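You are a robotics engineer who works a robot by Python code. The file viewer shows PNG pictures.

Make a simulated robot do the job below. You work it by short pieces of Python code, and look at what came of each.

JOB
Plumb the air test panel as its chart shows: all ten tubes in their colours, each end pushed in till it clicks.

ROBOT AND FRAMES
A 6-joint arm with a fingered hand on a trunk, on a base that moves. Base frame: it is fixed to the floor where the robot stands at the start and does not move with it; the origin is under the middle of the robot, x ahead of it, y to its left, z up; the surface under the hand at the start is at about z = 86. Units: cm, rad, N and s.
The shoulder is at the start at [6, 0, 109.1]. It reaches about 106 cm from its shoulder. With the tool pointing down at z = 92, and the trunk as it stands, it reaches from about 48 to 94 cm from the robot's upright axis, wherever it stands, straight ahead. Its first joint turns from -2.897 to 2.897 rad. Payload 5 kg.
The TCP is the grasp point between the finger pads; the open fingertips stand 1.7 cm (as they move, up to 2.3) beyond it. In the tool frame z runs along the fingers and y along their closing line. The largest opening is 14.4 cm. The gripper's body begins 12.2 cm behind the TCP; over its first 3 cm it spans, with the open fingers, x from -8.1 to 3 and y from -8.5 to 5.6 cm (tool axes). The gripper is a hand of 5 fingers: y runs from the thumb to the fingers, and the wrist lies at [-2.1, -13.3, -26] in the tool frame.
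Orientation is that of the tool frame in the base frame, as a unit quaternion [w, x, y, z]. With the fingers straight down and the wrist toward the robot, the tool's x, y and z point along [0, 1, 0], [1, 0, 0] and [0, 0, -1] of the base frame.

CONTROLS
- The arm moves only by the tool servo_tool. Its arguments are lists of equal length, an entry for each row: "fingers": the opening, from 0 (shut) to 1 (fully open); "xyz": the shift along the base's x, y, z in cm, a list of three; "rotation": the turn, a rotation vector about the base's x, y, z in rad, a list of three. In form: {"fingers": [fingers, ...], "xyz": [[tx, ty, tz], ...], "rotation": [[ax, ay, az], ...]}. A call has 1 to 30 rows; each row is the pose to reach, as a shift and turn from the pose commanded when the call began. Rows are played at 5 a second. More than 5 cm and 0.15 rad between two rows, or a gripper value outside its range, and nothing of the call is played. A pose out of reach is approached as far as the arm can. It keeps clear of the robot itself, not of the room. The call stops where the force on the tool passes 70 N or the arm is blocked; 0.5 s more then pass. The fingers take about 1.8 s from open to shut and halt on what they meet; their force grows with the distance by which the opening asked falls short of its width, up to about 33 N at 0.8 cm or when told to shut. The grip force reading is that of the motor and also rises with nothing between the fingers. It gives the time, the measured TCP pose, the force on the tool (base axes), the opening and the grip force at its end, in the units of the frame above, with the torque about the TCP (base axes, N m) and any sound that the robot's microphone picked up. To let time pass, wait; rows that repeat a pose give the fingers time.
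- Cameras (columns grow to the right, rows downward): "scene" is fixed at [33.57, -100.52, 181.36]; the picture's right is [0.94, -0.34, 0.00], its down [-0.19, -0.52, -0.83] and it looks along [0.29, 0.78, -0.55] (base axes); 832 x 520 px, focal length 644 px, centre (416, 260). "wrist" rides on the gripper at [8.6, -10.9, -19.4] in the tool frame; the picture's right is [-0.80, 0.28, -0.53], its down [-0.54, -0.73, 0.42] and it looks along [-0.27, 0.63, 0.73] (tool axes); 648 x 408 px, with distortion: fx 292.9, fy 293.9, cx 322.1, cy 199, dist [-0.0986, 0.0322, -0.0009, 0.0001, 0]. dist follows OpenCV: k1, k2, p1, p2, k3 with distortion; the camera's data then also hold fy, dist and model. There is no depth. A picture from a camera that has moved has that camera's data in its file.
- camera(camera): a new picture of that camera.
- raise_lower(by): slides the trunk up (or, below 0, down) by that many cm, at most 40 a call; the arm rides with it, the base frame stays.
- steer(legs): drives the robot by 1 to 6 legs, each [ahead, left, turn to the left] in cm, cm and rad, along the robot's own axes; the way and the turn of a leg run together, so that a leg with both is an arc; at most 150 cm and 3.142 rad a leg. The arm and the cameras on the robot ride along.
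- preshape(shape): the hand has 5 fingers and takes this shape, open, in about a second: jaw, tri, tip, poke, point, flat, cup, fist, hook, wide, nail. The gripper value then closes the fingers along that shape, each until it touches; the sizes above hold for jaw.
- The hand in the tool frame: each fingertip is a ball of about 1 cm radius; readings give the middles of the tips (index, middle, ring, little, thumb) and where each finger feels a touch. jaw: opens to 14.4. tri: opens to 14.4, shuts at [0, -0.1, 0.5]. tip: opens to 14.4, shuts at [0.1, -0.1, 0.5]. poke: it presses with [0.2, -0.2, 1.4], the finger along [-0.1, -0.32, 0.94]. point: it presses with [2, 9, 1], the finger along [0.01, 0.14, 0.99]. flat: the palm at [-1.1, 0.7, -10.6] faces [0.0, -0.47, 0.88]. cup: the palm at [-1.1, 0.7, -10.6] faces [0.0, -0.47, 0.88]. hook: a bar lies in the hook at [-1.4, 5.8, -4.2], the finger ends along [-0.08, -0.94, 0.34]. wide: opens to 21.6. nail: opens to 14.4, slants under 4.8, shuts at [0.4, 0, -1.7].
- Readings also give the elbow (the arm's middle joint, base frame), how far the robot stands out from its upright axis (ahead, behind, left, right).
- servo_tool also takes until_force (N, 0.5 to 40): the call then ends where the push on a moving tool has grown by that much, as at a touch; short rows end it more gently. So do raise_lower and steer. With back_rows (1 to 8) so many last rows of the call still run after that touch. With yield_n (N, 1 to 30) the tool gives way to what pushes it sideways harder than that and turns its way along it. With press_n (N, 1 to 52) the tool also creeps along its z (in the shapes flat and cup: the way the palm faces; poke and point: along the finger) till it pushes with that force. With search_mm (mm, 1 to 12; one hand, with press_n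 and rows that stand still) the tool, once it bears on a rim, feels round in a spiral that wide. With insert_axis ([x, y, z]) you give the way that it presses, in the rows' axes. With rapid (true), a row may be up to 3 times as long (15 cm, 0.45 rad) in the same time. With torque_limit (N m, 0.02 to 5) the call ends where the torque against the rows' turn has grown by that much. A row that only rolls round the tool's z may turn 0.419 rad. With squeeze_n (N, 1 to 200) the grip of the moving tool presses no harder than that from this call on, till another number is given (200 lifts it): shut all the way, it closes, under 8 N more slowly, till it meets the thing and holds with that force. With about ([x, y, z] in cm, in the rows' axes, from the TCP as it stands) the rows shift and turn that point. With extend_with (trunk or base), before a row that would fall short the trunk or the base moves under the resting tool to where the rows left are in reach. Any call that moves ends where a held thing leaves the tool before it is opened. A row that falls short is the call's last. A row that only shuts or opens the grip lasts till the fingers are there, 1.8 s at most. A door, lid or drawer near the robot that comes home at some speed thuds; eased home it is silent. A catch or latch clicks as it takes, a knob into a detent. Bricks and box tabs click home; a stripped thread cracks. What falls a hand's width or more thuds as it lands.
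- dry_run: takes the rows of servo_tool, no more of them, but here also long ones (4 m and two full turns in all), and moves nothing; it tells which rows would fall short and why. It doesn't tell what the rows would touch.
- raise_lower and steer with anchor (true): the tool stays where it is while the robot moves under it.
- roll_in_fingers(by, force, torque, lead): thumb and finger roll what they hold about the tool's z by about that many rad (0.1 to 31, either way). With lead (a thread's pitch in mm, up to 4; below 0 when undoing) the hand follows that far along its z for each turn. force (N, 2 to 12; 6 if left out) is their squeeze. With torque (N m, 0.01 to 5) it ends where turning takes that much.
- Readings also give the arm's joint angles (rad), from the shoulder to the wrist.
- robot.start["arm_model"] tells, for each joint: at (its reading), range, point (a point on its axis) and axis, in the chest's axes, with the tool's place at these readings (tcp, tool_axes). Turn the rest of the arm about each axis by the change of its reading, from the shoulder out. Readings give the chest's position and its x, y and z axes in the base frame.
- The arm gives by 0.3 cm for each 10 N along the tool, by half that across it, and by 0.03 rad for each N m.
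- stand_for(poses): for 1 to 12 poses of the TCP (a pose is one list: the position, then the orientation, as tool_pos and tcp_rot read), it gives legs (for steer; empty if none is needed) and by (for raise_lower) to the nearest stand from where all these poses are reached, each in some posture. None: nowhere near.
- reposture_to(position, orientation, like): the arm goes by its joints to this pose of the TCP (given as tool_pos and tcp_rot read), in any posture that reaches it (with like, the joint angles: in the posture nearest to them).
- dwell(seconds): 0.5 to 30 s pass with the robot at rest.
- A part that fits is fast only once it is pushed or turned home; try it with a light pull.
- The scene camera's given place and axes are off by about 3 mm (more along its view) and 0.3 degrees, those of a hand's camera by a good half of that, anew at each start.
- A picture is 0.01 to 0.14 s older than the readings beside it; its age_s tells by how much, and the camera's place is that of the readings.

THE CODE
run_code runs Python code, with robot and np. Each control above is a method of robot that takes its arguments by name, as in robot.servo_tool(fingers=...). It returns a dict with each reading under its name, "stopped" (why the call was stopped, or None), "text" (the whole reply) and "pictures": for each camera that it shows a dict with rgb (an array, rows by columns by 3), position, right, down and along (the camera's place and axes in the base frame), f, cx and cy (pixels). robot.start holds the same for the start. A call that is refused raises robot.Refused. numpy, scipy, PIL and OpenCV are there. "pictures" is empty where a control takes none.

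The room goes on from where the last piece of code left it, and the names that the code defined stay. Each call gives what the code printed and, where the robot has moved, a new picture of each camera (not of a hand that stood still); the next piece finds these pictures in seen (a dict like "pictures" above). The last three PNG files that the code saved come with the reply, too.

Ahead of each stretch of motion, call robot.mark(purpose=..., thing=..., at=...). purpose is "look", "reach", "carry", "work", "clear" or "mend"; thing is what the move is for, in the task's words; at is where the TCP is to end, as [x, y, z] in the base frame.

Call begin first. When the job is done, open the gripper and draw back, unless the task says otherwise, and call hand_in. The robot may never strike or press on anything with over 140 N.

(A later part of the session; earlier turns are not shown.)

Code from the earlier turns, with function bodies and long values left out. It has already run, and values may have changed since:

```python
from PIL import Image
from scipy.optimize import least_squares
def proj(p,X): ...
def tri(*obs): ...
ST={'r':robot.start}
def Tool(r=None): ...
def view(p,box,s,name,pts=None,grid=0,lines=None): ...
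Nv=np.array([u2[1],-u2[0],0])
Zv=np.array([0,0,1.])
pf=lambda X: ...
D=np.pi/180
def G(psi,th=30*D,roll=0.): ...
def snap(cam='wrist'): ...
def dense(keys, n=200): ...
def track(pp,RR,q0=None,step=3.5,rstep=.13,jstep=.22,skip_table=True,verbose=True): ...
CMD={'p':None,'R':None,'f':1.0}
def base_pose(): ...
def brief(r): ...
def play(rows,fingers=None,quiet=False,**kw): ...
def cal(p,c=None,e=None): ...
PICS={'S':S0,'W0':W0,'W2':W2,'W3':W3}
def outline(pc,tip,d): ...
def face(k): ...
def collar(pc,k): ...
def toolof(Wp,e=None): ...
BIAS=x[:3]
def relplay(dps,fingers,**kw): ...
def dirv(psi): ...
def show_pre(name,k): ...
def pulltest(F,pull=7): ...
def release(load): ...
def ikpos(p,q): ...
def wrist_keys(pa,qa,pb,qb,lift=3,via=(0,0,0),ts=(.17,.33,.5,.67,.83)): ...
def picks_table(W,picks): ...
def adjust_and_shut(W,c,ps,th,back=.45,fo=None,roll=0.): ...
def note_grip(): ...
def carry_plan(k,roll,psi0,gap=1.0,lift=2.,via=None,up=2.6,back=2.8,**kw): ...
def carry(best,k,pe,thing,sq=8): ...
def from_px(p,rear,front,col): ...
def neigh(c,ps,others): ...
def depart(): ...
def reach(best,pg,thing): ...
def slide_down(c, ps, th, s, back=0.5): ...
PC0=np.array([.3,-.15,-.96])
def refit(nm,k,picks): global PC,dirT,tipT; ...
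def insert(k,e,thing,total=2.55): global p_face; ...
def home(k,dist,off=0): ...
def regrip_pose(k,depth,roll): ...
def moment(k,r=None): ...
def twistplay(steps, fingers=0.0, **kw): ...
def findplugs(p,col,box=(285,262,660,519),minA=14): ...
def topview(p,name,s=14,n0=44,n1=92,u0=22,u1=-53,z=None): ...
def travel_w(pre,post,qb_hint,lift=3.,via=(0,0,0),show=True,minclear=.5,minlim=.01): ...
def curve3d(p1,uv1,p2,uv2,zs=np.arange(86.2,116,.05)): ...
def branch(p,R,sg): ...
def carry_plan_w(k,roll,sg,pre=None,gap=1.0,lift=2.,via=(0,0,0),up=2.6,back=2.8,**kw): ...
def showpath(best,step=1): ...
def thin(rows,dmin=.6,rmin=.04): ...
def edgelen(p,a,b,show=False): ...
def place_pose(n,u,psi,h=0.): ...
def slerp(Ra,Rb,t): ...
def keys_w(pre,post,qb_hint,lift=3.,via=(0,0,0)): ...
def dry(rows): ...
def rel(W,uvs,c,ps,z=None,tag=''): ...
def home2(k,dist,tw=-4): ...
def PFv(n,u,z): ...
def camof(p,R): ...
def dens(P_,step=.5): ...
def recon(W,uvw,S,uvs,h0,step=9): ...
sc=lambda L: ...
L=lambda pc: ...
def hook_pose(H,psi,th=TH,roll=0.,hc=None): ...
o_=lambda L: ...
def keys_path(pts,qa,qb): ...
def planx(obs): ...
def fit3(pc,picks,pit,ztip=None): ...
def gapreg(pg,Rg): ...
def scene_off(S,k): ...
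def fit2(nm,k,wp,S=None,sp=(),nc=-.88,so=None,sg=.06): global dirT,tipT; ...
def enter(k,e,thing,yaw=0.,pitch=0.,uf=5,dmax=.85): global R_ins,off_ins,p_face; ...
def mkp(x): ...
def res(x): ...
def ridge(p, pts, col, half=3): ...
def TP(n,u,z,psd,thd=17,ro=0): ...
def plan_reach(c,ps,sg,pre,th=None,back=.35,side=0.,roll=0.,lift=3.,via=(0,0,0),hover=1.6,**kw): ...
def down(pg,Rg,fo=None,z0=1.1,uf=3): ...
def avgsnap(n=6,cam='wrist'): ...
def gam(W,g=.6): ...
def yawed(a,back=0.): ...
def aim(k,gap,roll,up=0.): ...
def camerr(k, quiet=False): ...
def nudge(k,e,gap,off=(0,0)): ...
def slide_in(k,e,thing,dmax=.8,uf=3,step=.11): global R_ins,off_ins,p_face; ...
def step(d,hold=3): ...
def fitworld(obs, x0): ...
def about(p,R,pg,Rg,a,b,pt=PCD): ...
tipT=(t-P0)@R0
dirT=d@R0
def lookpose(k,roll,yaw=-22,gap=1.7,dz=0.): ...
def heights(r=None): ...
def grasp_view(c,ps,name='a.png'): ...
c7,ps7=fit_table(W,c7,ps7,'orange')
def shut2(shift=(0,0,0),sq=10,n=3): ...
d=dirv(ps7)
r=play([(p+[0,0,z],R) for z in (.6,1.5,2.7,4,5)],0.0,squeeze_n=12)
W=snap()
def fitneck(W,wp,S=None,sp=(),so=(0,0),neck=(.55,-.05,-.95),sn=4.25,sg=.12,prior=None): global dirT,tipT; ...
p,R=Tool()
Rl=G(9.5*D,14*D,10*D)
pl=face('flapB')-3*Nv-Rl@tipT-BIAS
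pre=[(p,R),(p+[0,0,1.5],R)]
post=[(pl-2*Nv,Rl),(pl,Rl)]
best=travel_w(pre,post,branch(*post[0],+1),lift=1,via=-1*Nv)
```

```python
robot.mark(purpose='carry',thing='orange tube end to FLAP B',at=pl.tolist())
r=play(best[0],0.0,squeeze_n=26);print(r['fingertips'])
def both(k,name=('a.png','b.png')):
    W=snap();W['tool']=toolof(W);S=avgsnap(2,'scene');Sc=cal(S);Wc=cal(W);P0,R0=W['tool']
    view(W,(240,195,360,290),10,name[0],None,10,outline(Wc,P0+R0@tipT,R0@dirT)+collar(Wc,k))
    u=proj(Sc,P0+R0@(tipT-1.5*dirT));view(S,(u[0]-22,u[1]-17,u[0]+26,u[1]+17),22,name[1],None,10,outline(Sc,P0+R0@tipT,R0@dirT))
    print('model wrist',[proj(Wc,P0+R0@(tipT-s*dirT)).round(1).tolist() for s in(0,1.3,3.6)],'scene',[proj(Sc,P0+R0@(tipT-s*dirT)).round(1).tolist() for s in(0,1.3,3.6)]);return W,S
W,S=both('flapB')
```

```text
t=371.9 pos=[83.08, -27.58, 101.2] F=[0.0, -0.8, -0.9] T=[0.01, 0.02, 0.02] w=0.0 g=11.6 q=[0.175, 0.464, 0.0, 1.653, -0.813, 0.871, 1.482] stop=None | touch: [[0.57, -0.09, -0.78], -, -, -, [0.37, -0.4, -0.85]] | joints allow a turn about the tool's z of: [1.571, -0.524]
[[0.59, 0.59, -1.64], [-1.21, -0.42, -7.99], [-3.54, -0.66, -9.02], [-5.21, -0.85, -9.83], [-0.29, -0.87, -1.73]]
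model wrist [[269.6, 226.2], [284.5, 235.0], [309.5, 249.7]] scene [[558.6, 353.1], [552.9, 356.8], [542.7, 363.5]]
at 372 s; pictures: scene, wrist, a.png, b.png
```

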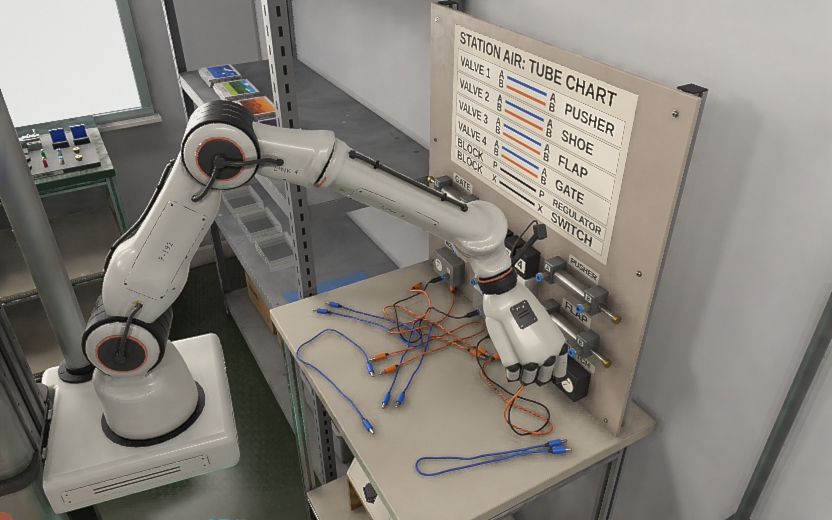

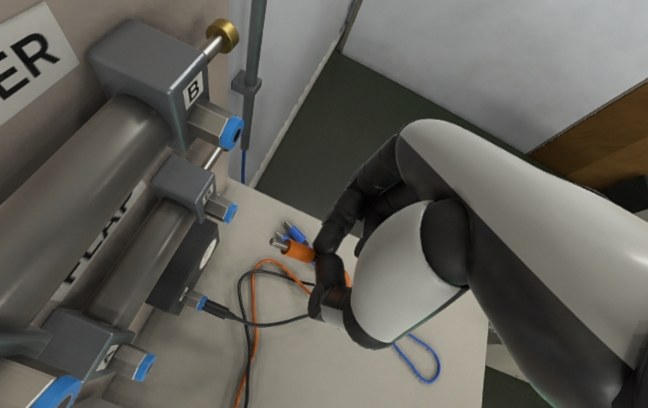

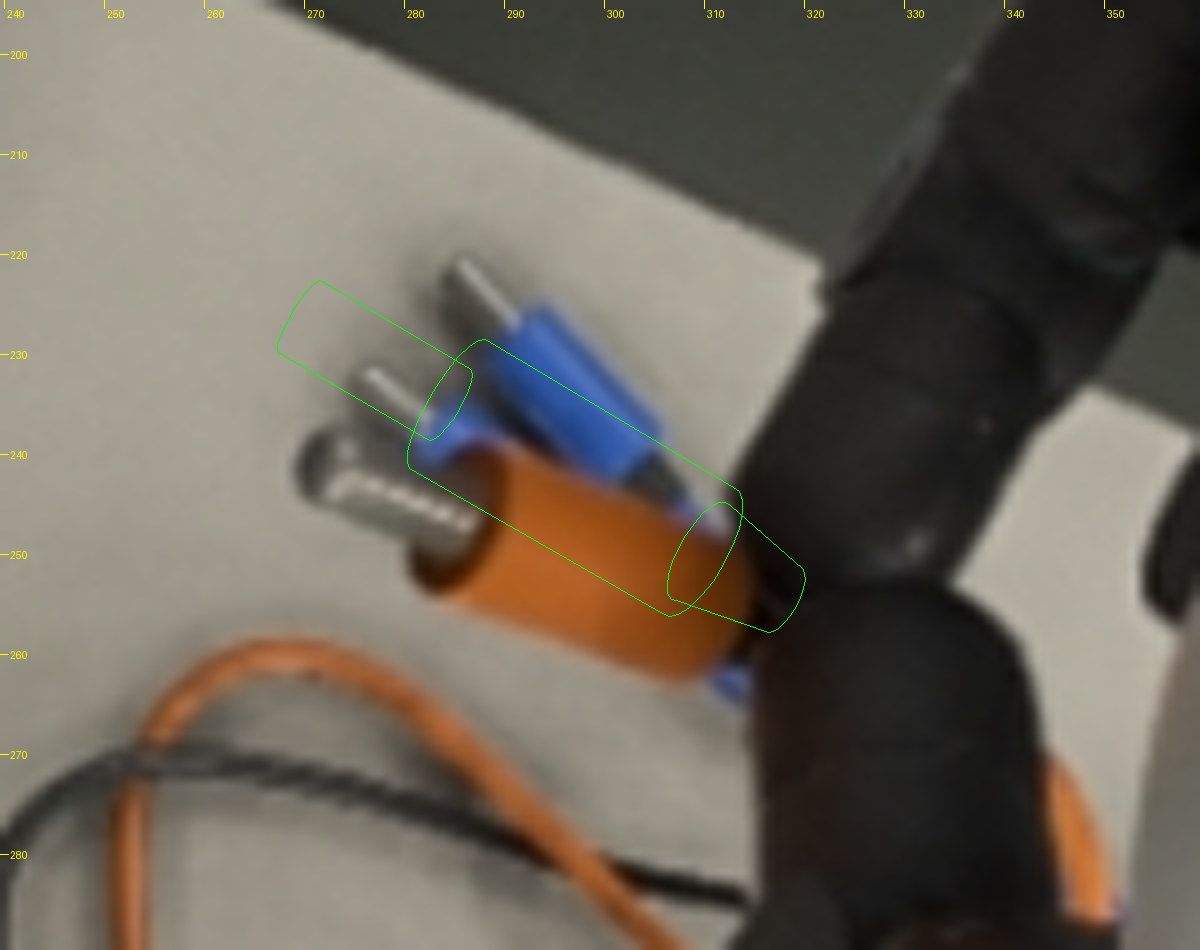

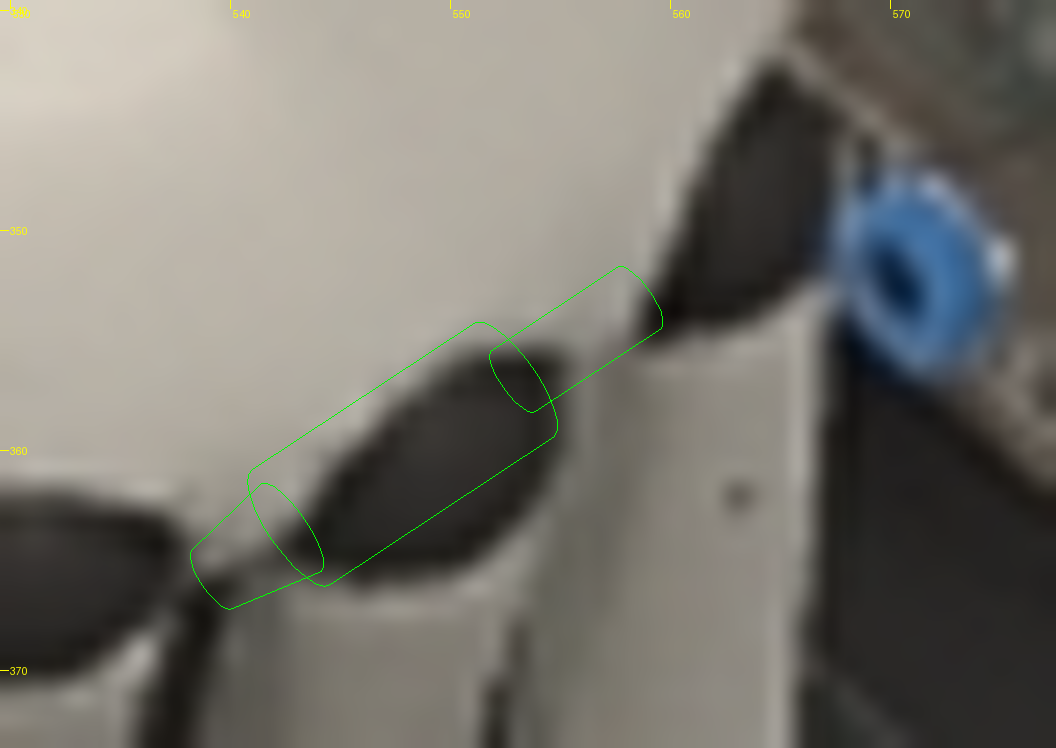

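```python
p,R=base_pose()
keys=[(p,R),TP(73,-39,110,5,22,8),TP(68,-35,124,0,28,5),TP(66,-32,134,0,28,0)]
rows,info=track(*dense(keys),step=2.8)
robot.mark(purpose='mend',thing='orange tube, out of the black loop',at=keys[-1][0].tolist())
r=play(rows,0.0,squeeze_n=20);print(r['fingertips'])
S=snap('scene');view(S,(400,150,620,470),3,'a.png',None,20)
```

```text
{'ok': True, 'n': 15, 'lim': 0.63, 'minj6': 0.83, 'clear': (7.3, 'pushB:thb3'), 'qend': array([-0.07, -0.18,  0.  ,  1.76, -1.15,  1.45,  1.53])}
t=375.5 pos=[70.51, -20.91, 133.22] F=[-0.1, 0.6, 0.6] T=[0.02, 0.01, 0.0] w=0.0 g=4.9 q=[-0.072, -0.175, 0.0, 1.756, -1.155, 1.461, 1.527] stop=None | touch: [[0.6, -0.1, -0.86], -, -, -, [0.43, -0.5, -0.77]] | joints allow a turn about the tool's z of: [2.618, -1.047]
[[0.53, 0.65, -1.57], [-1.12, -0.52, -7.56], [-3.54, -0.93, -8.46], [-5.1, -1.0, -9.38], [-0.29, -0.87, -1.73]]
at 376 s; pictures: scene, wrist, a.png
```

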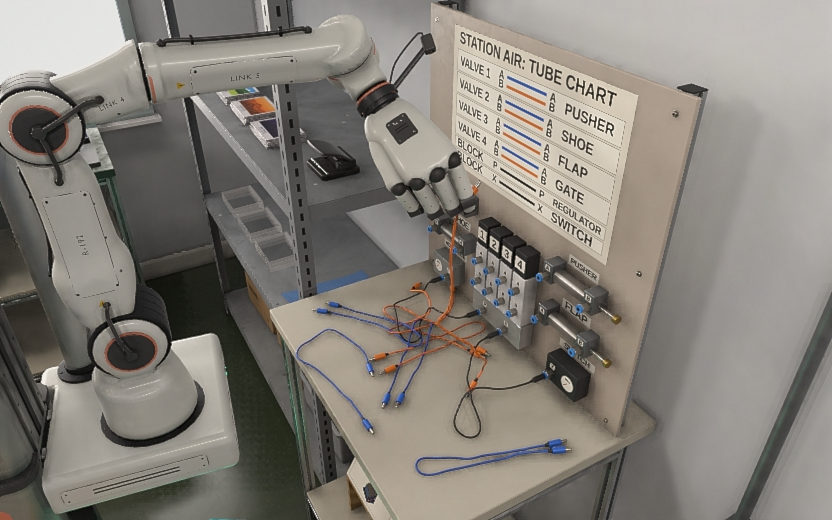

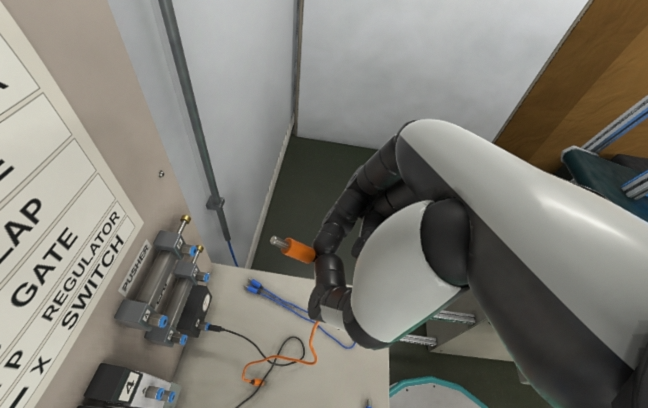

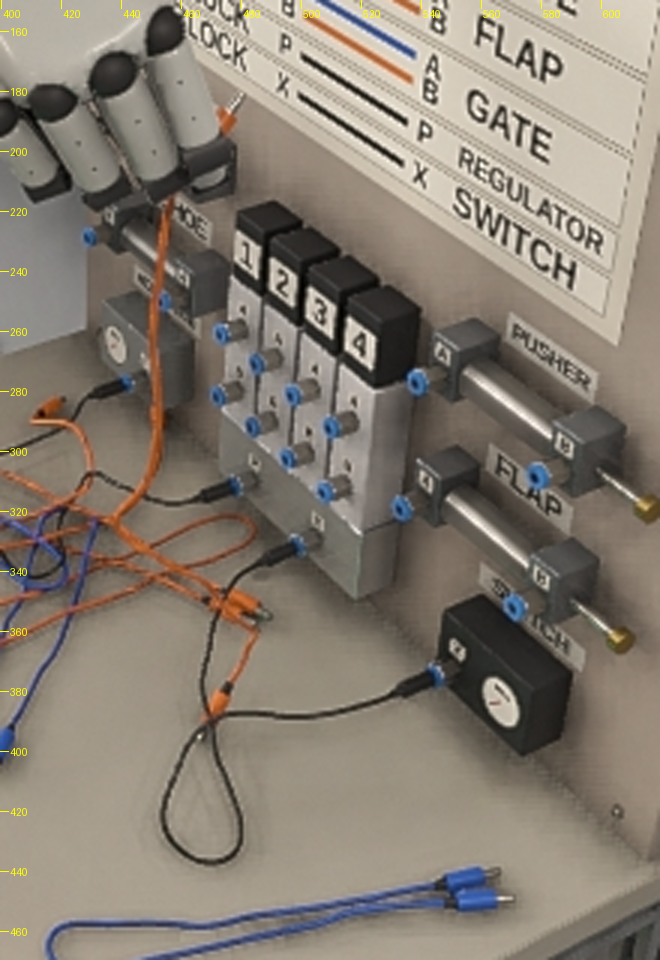

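```python
S=avgsnap(2,'scene');W=snap();topview(S,'c.png');Sc=cal(S);Wc=cal(W)
view(W,(190,260,400,408),6,'a.png',None,10)
for a,b in (((472.5,383),(256.5,381.5)),((484.5,360),(244.5,377)),((438,322),(315,360))):
    X,e_=tri((Sc,a),(Wc,b));print(pf(X).round(1),e_)
```

```text
[ 73.5 -27.1  88.6] [0.06, 0.06]
[ 75.6 -27.2  93.9] [0.43, 0.43]
[ 64.  -28.9 109.5] [0.04, 0.04]
at 377 s; pictures: c.png, a.png
```

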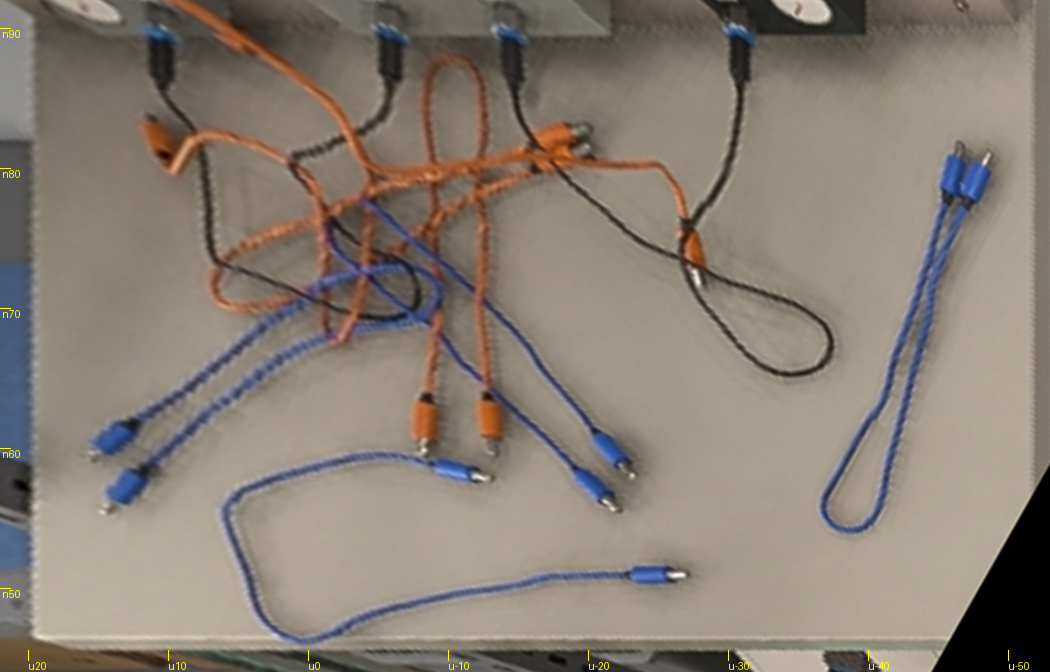

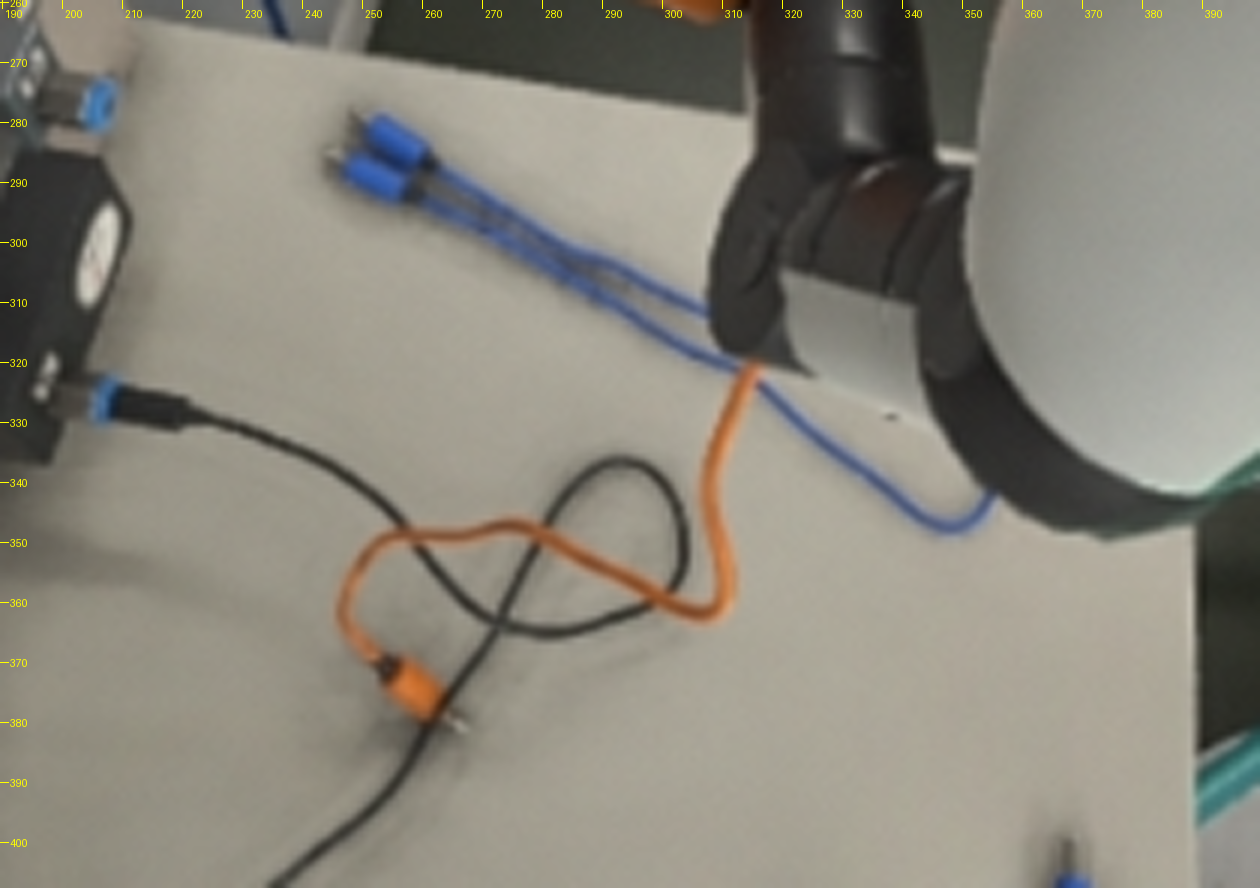

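```python
p,R=base_pose()
keys=[(p,R),TP(66,-31,141,3,28,0),TP(63,-31.5,145,12,28,0),TP(58,-34,144,25,26,0)]
rows,info=track(*dense(keys),step=2.4)
r=play(rows,0.0);print(r['fingertips'])
S=snap('scene');view(S,(360,60,560,470),3,'a.png',None,20);W=snap();view(W,(200,230,420,408),5,'b.png',None,10)
```

```text
{'ok': True, 'n': 10, 'lim': 0.8, 'minj6': 1.33, 'clear': (22.6, 'panel:cam'), 'qend': array([ 0.26, -0.39,  0.  ,  1.68, -0.64,  1.33,  0.67])}
t=380.3 pos=[62.9, -24.2, 142.96] F=[-0.5, -0.1, -0.5] T=[-0.01, -0.01, 0.01] w=0.0 g=4.9 q=[0.26, -0.393, 0.0, 1.682, -0.648, 1.326, 0.684] stop=None | touch: [[0.67, -0.16, -1.06], -, -, -, [0.39, -0.33, -0.81]] | joints allow a turn about the tool's z of: [1.222, -0.524]
[[0.53, 0.65, -1.57], [-1.2, -0.42, -7.6], [-3.47, -0.82, -8.58], [-5.22, -1.02, -9.35], [-0.29, -0.87, -1.73]]
at 381 s; pictures: scene, wrist, a.png, b.png
```

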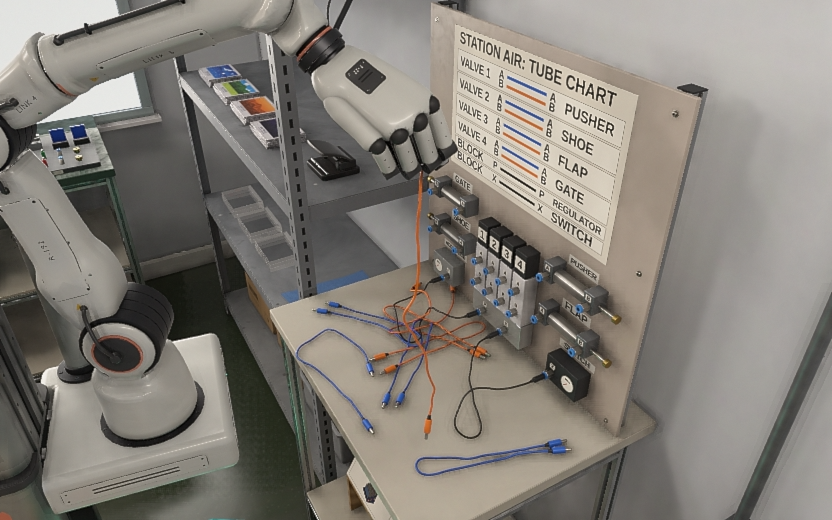

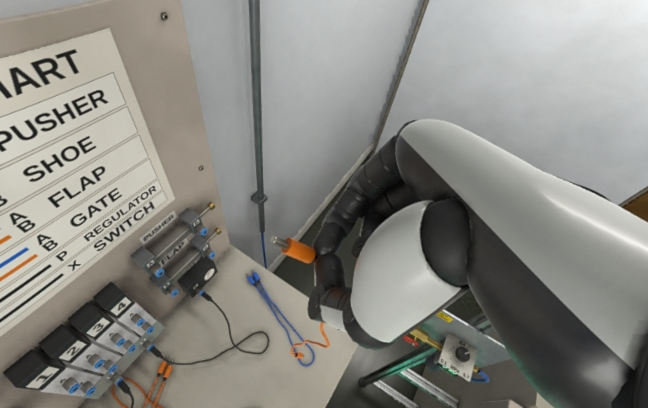

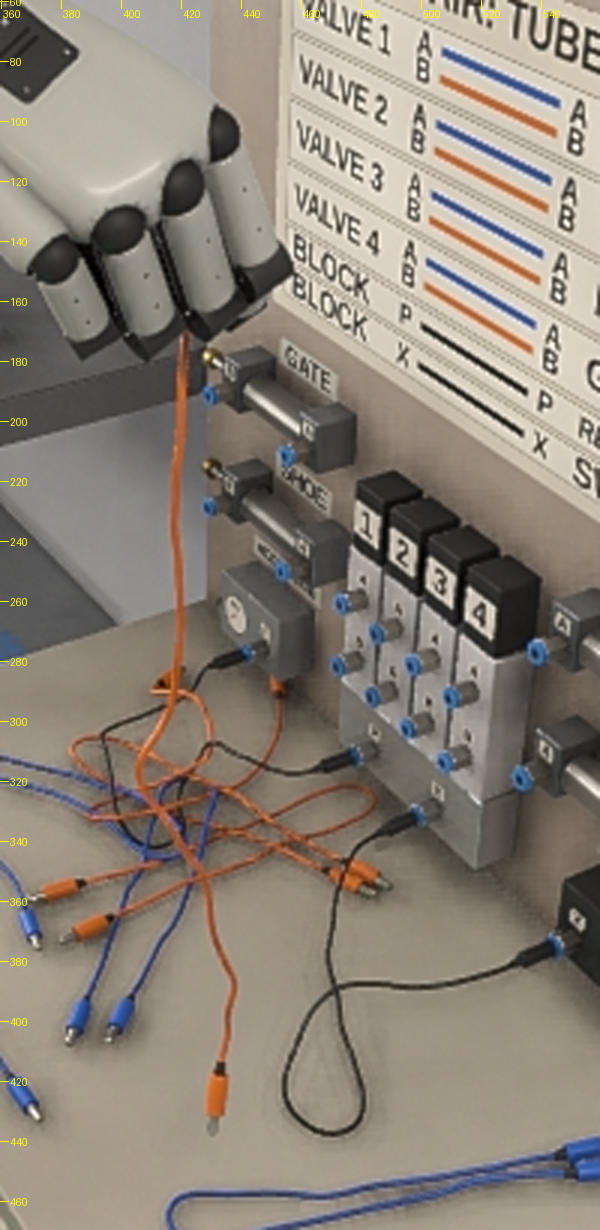

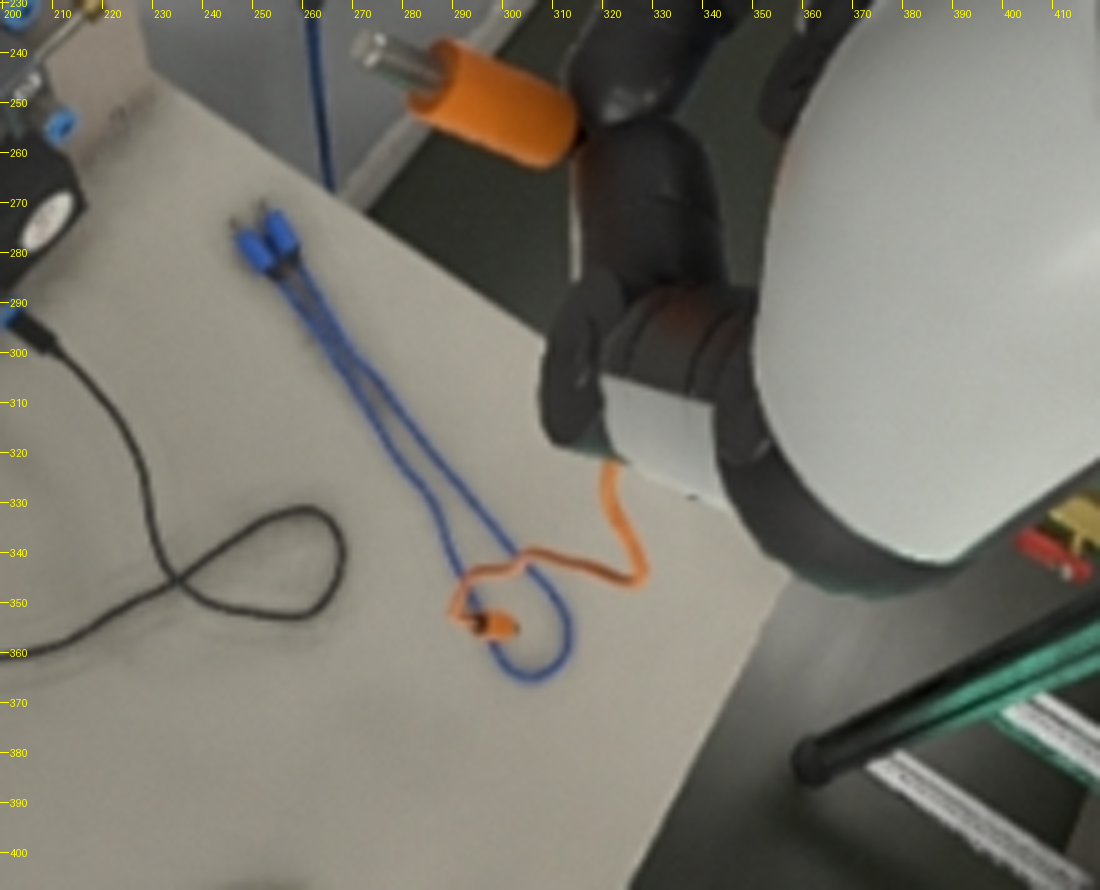

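```python
S=snap('scene');W=snap('wrist');PICS['h78s']=S;PICS['h78w']=W
Image.fromarray(S['rgb']).resize((1664,1040),Image.BICUBIC).save('s.png');Image.fromarray(W['rgb']).resize((1296,816),Image.BICUBIC).save('w.png');topview(S,'t.png')
print(brief(ST['r']))
```

```text
t=380.3 pos=[62.9, -24.2, 142.96] F=[-0.5, -0.1, -0.5] T=[-0.01, -0.01, 0.01] w=0.0 g=4.9 q=[0.26, -0.393, 0.0, 1.682, -0.648, 1.326, 0.684] stop=None | touch: [[0.67, -0.16, -1.06], -, -, -, [0.39, -0.33, -0.81]] | joints allow a turn about the tool's z of: [1.222, -0.524]
at 383 s; pictures: s.png, w.png, t.png
```

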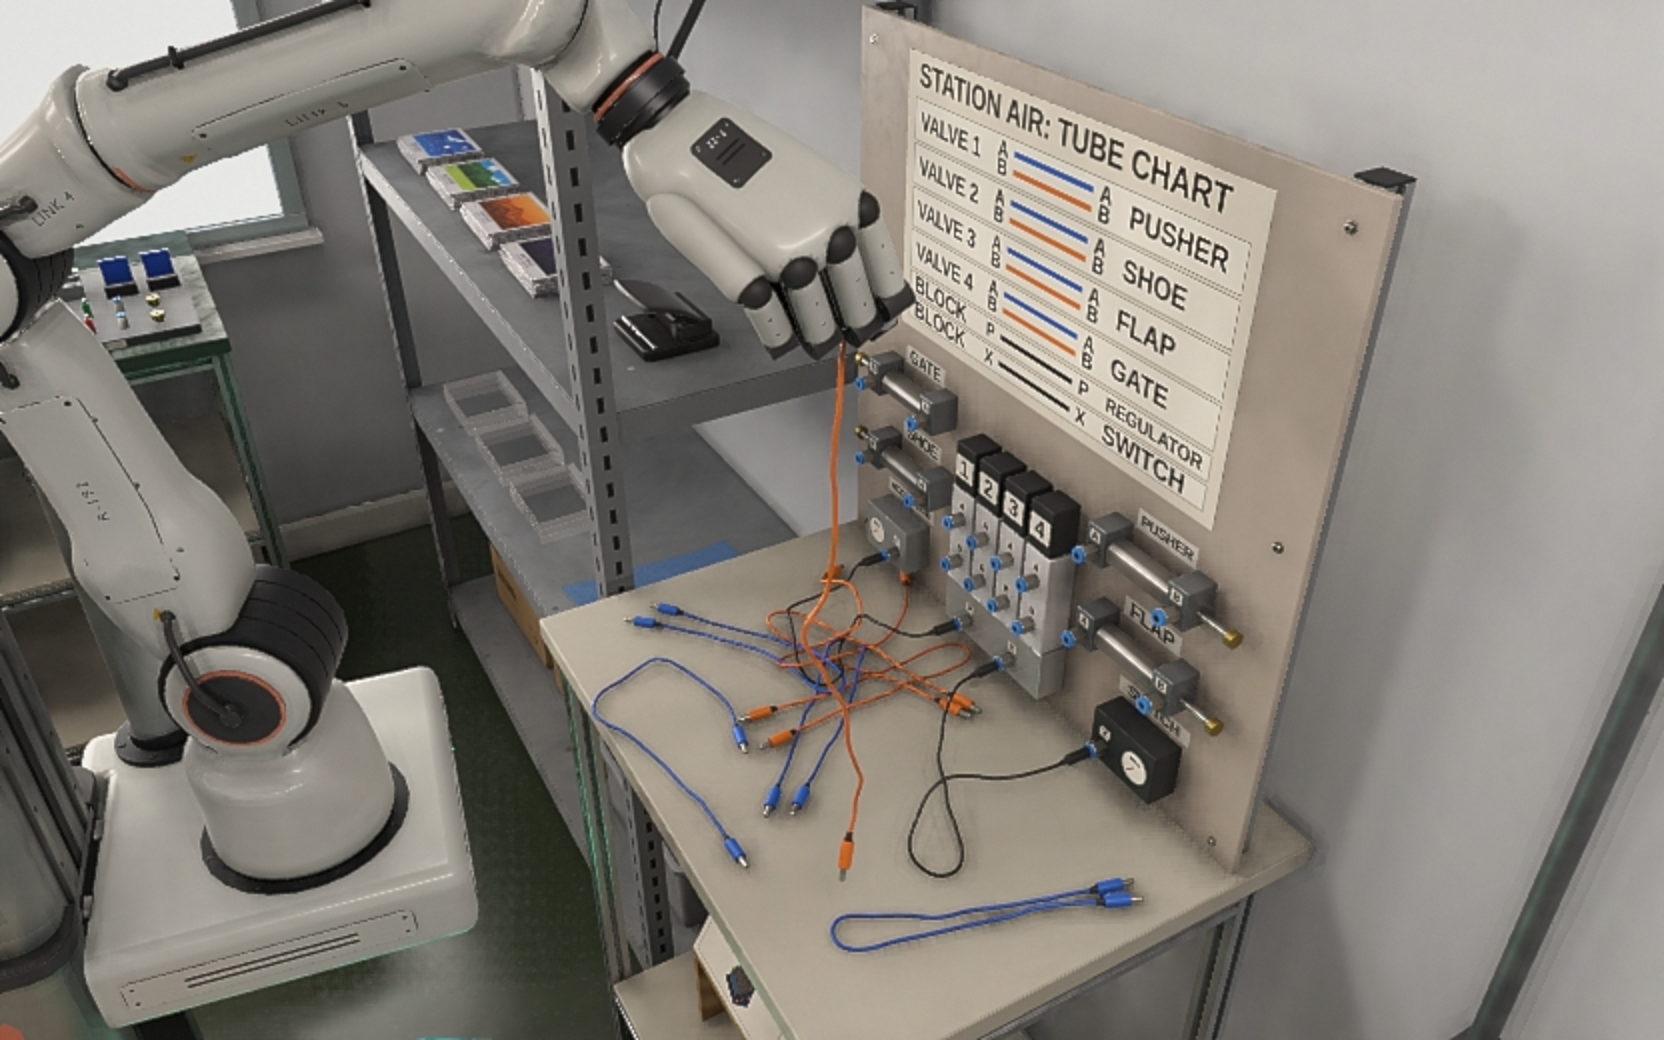

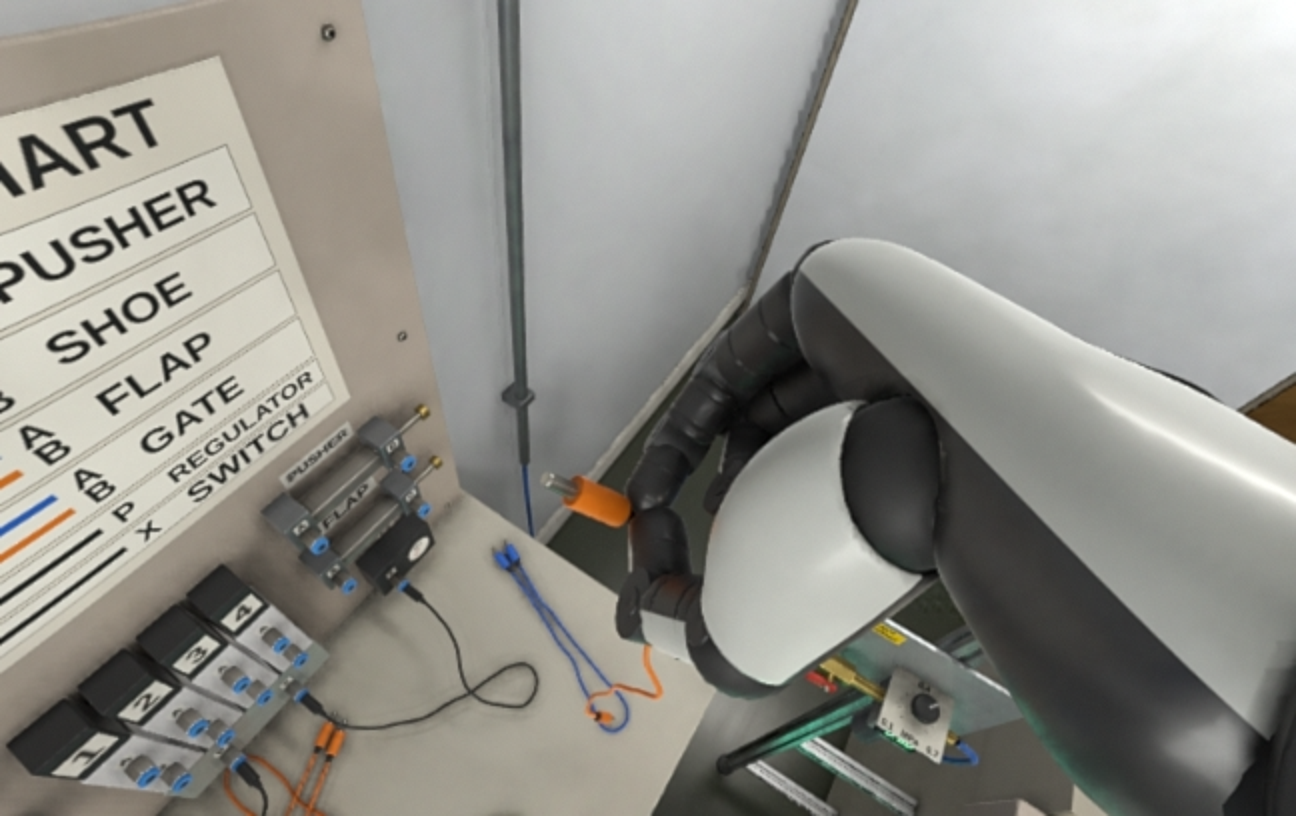

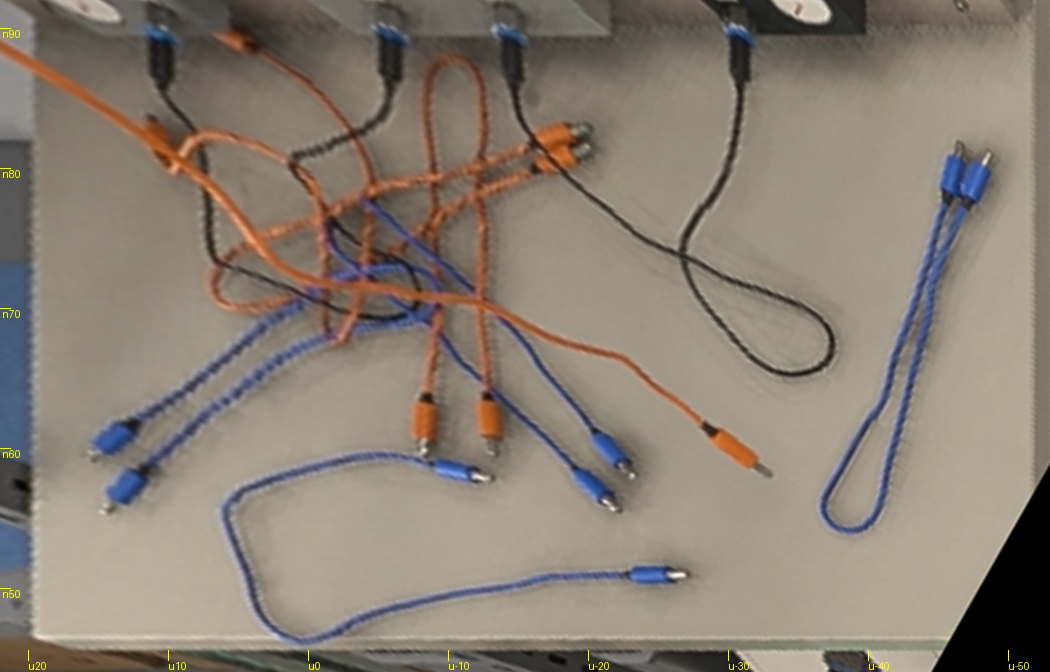

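```python
Sc=cal(S);Wc=cal(W)
X,e=tri((Sc,(422.5,427)),(Wc,(302,358)));print(pf(X),e)
view(W,(270,310,350,390),10,'a.png',None,10);view(S,(400,400,450,450),16,'b.png',None,10)
```

```text
[ 56.53 -36.33  93.92] [0.01, 0.01]
at 383 s; pictures: a.png, b.png
```

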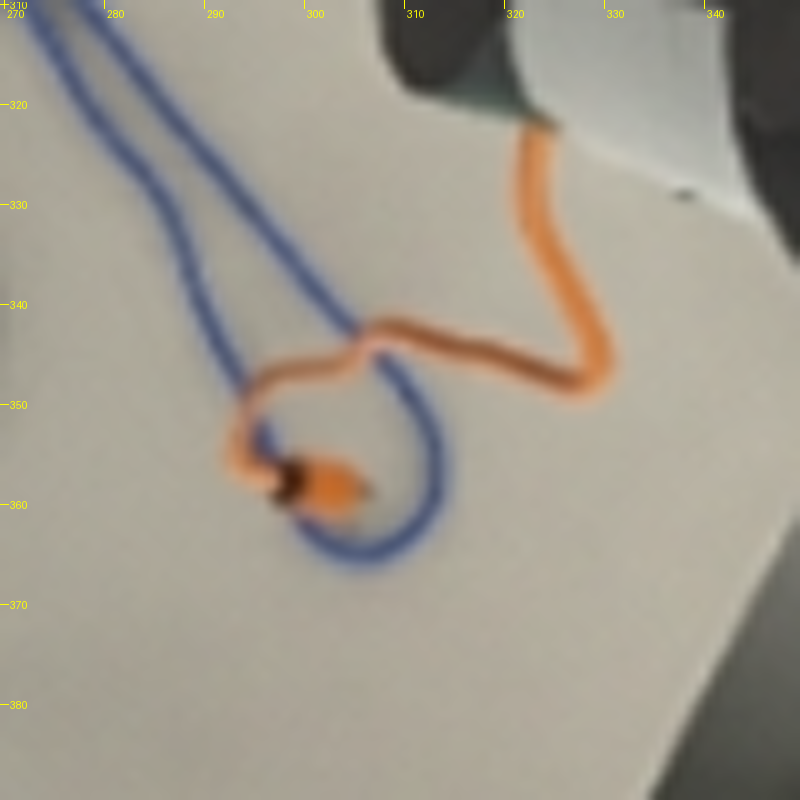

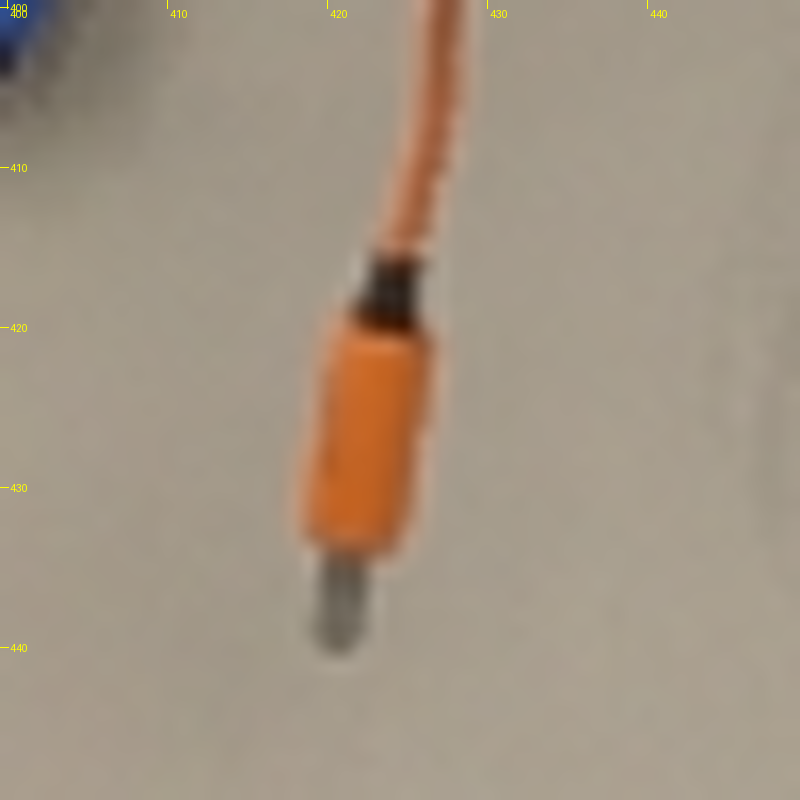

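```python
keys=[base_pose(),TP(59,-32.5,139,24,25),TP(59.5,-29,133,22,25),TP(58.5,-22,125.5,18,24),TP(57.5,-14,117.5,12,22)]
rows,info=track(*dense(keys),step=3.0)
robot.mark(purpose='carry',thing='orange tube',at=keys[-1][0].tolist())
r=play(rows,0.0)
S=snap('scene');view(S,(260,170,600,500),4,'s.png');topview(S,'t.png')
```

```text
{'ok': True, 'n': 14, 'lim': 0.29, 'minj6': 1.19, 'clear': (20.9, 'post:wrist'), 'qend': array([-0.55, -0.34,  0.  ,  2.27, -1.21,  1.45,  1.91])}
t=385.9 pos=[59.12, -4.42, 116.46] F=[0.7, -0.1, -0.7] T=[-0.01, 0.0, 0.01] w=0.0 g=5.1 q=[-0.546, -0.337, 0.0, 2.276, -1.213, 1.452, 1.913] stop=None | touch: [[0.67, -0.15, -1.03], -, -, -, [0.44, -0.32, -0.68]] | joints allow a turn about the tool's z of: [2.443, -0.698]
at 386 s; pictures: scene, wrist, s.png, t.png
```

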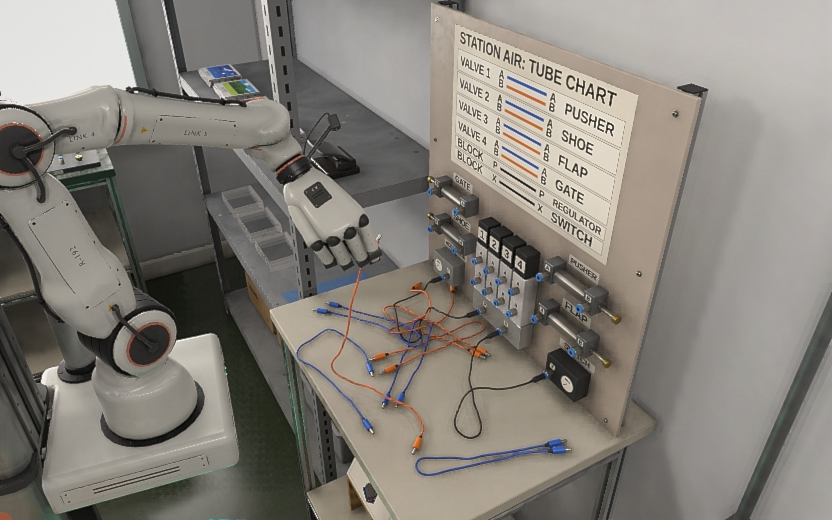

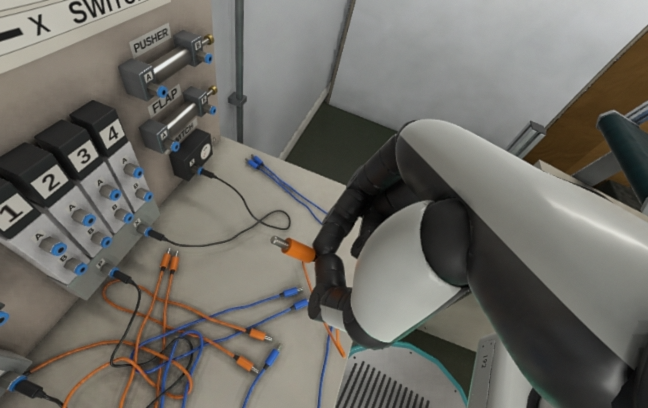

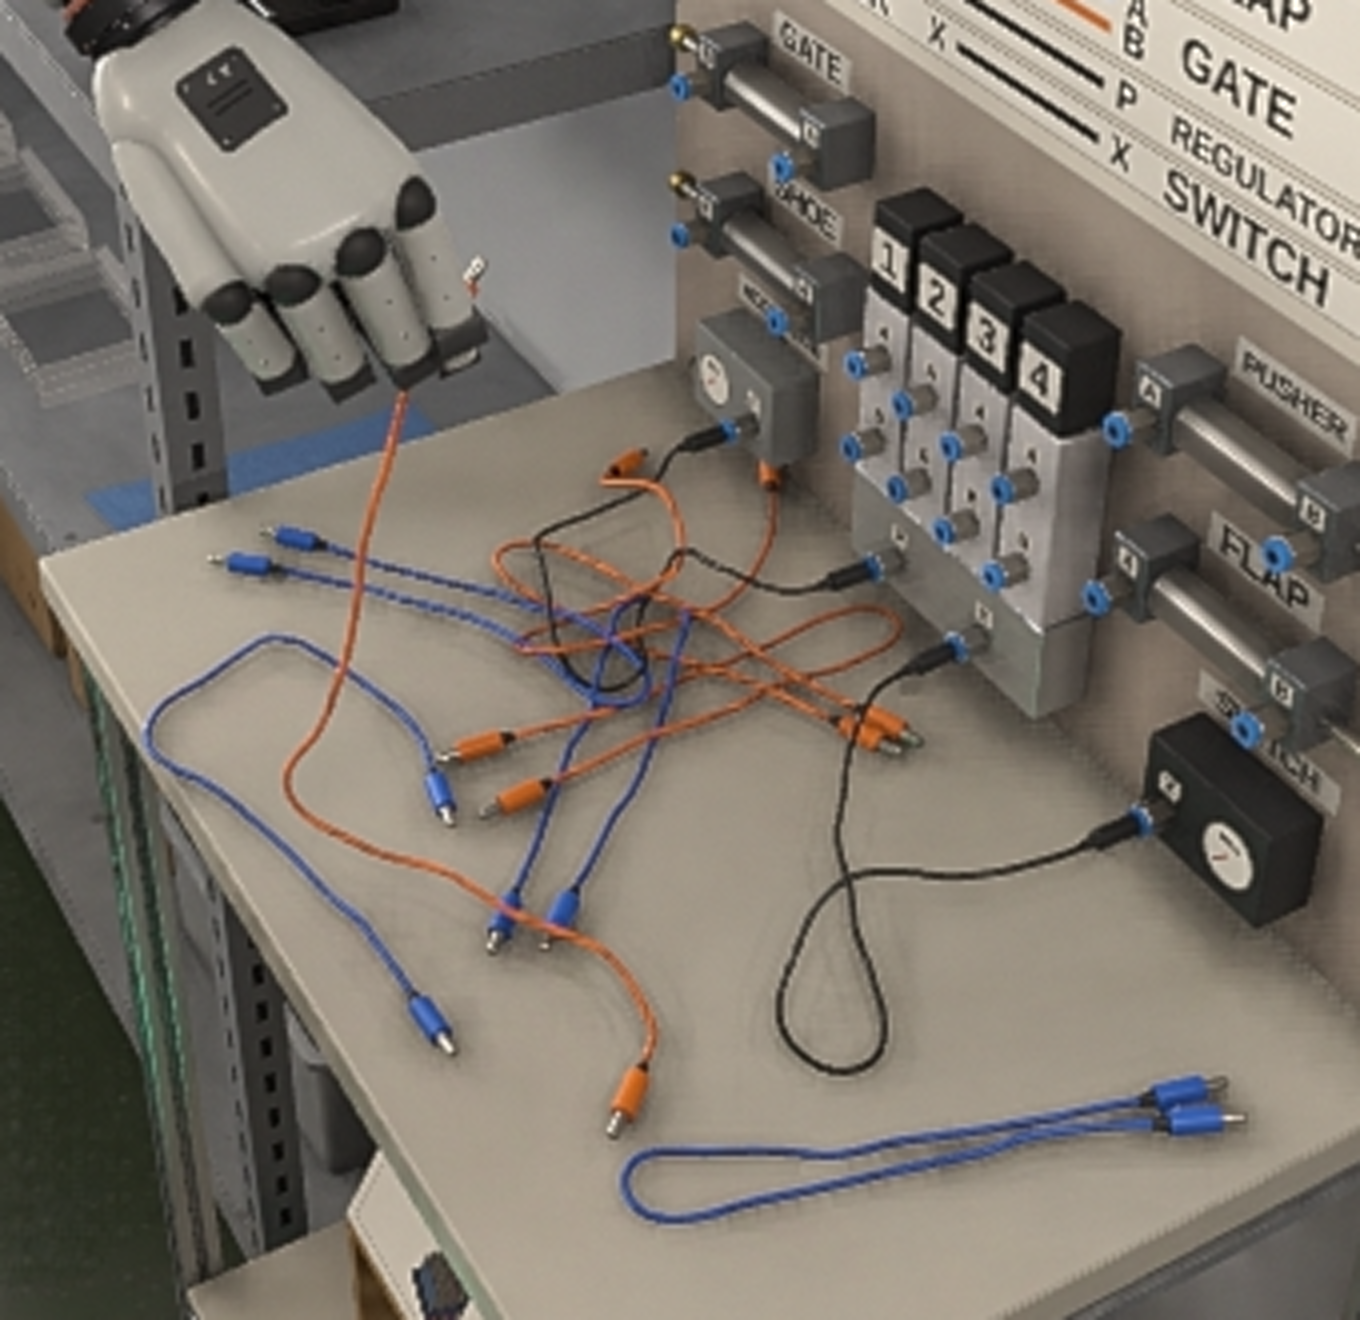

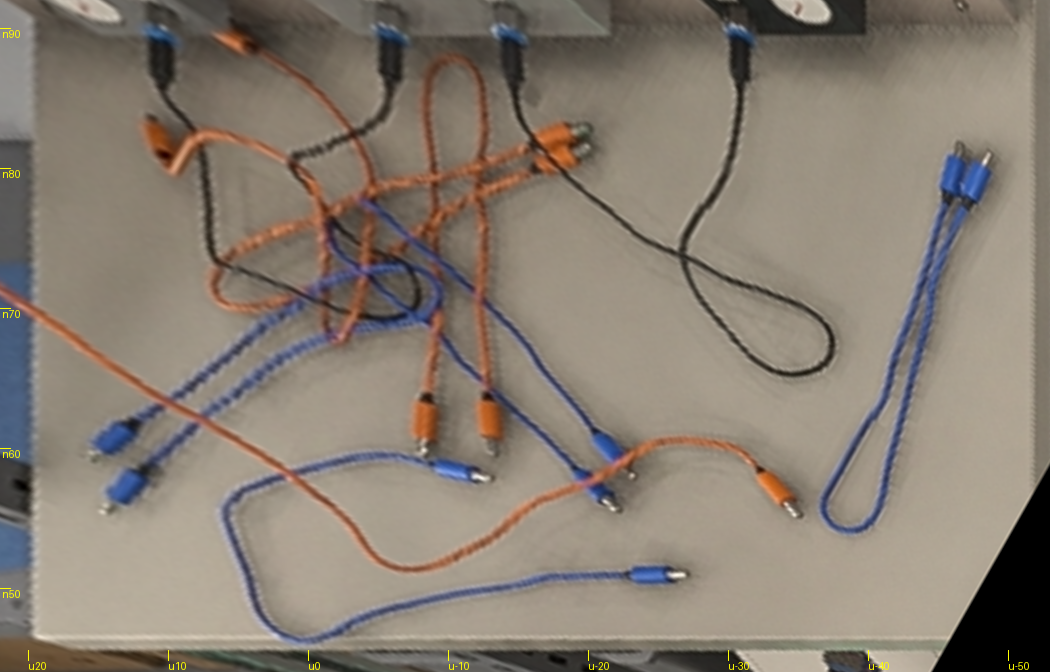

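```python
W=snap();X,e=tri((cal(S),(332.5,366)),(cal(W),(345,355)));print(pf(X),e)
view(W,(270,220,380,380),7,'a.png',None,10)
Tl=Tool();print(pf(Tl[0]+BIAS+Tl[1]@PC0))
```

```text
[ 48.92 -13.68  93.76] [0.13, 0.13]
[ 57.67 -13.85 117.49]
at 386 s; pictures: a.png
```

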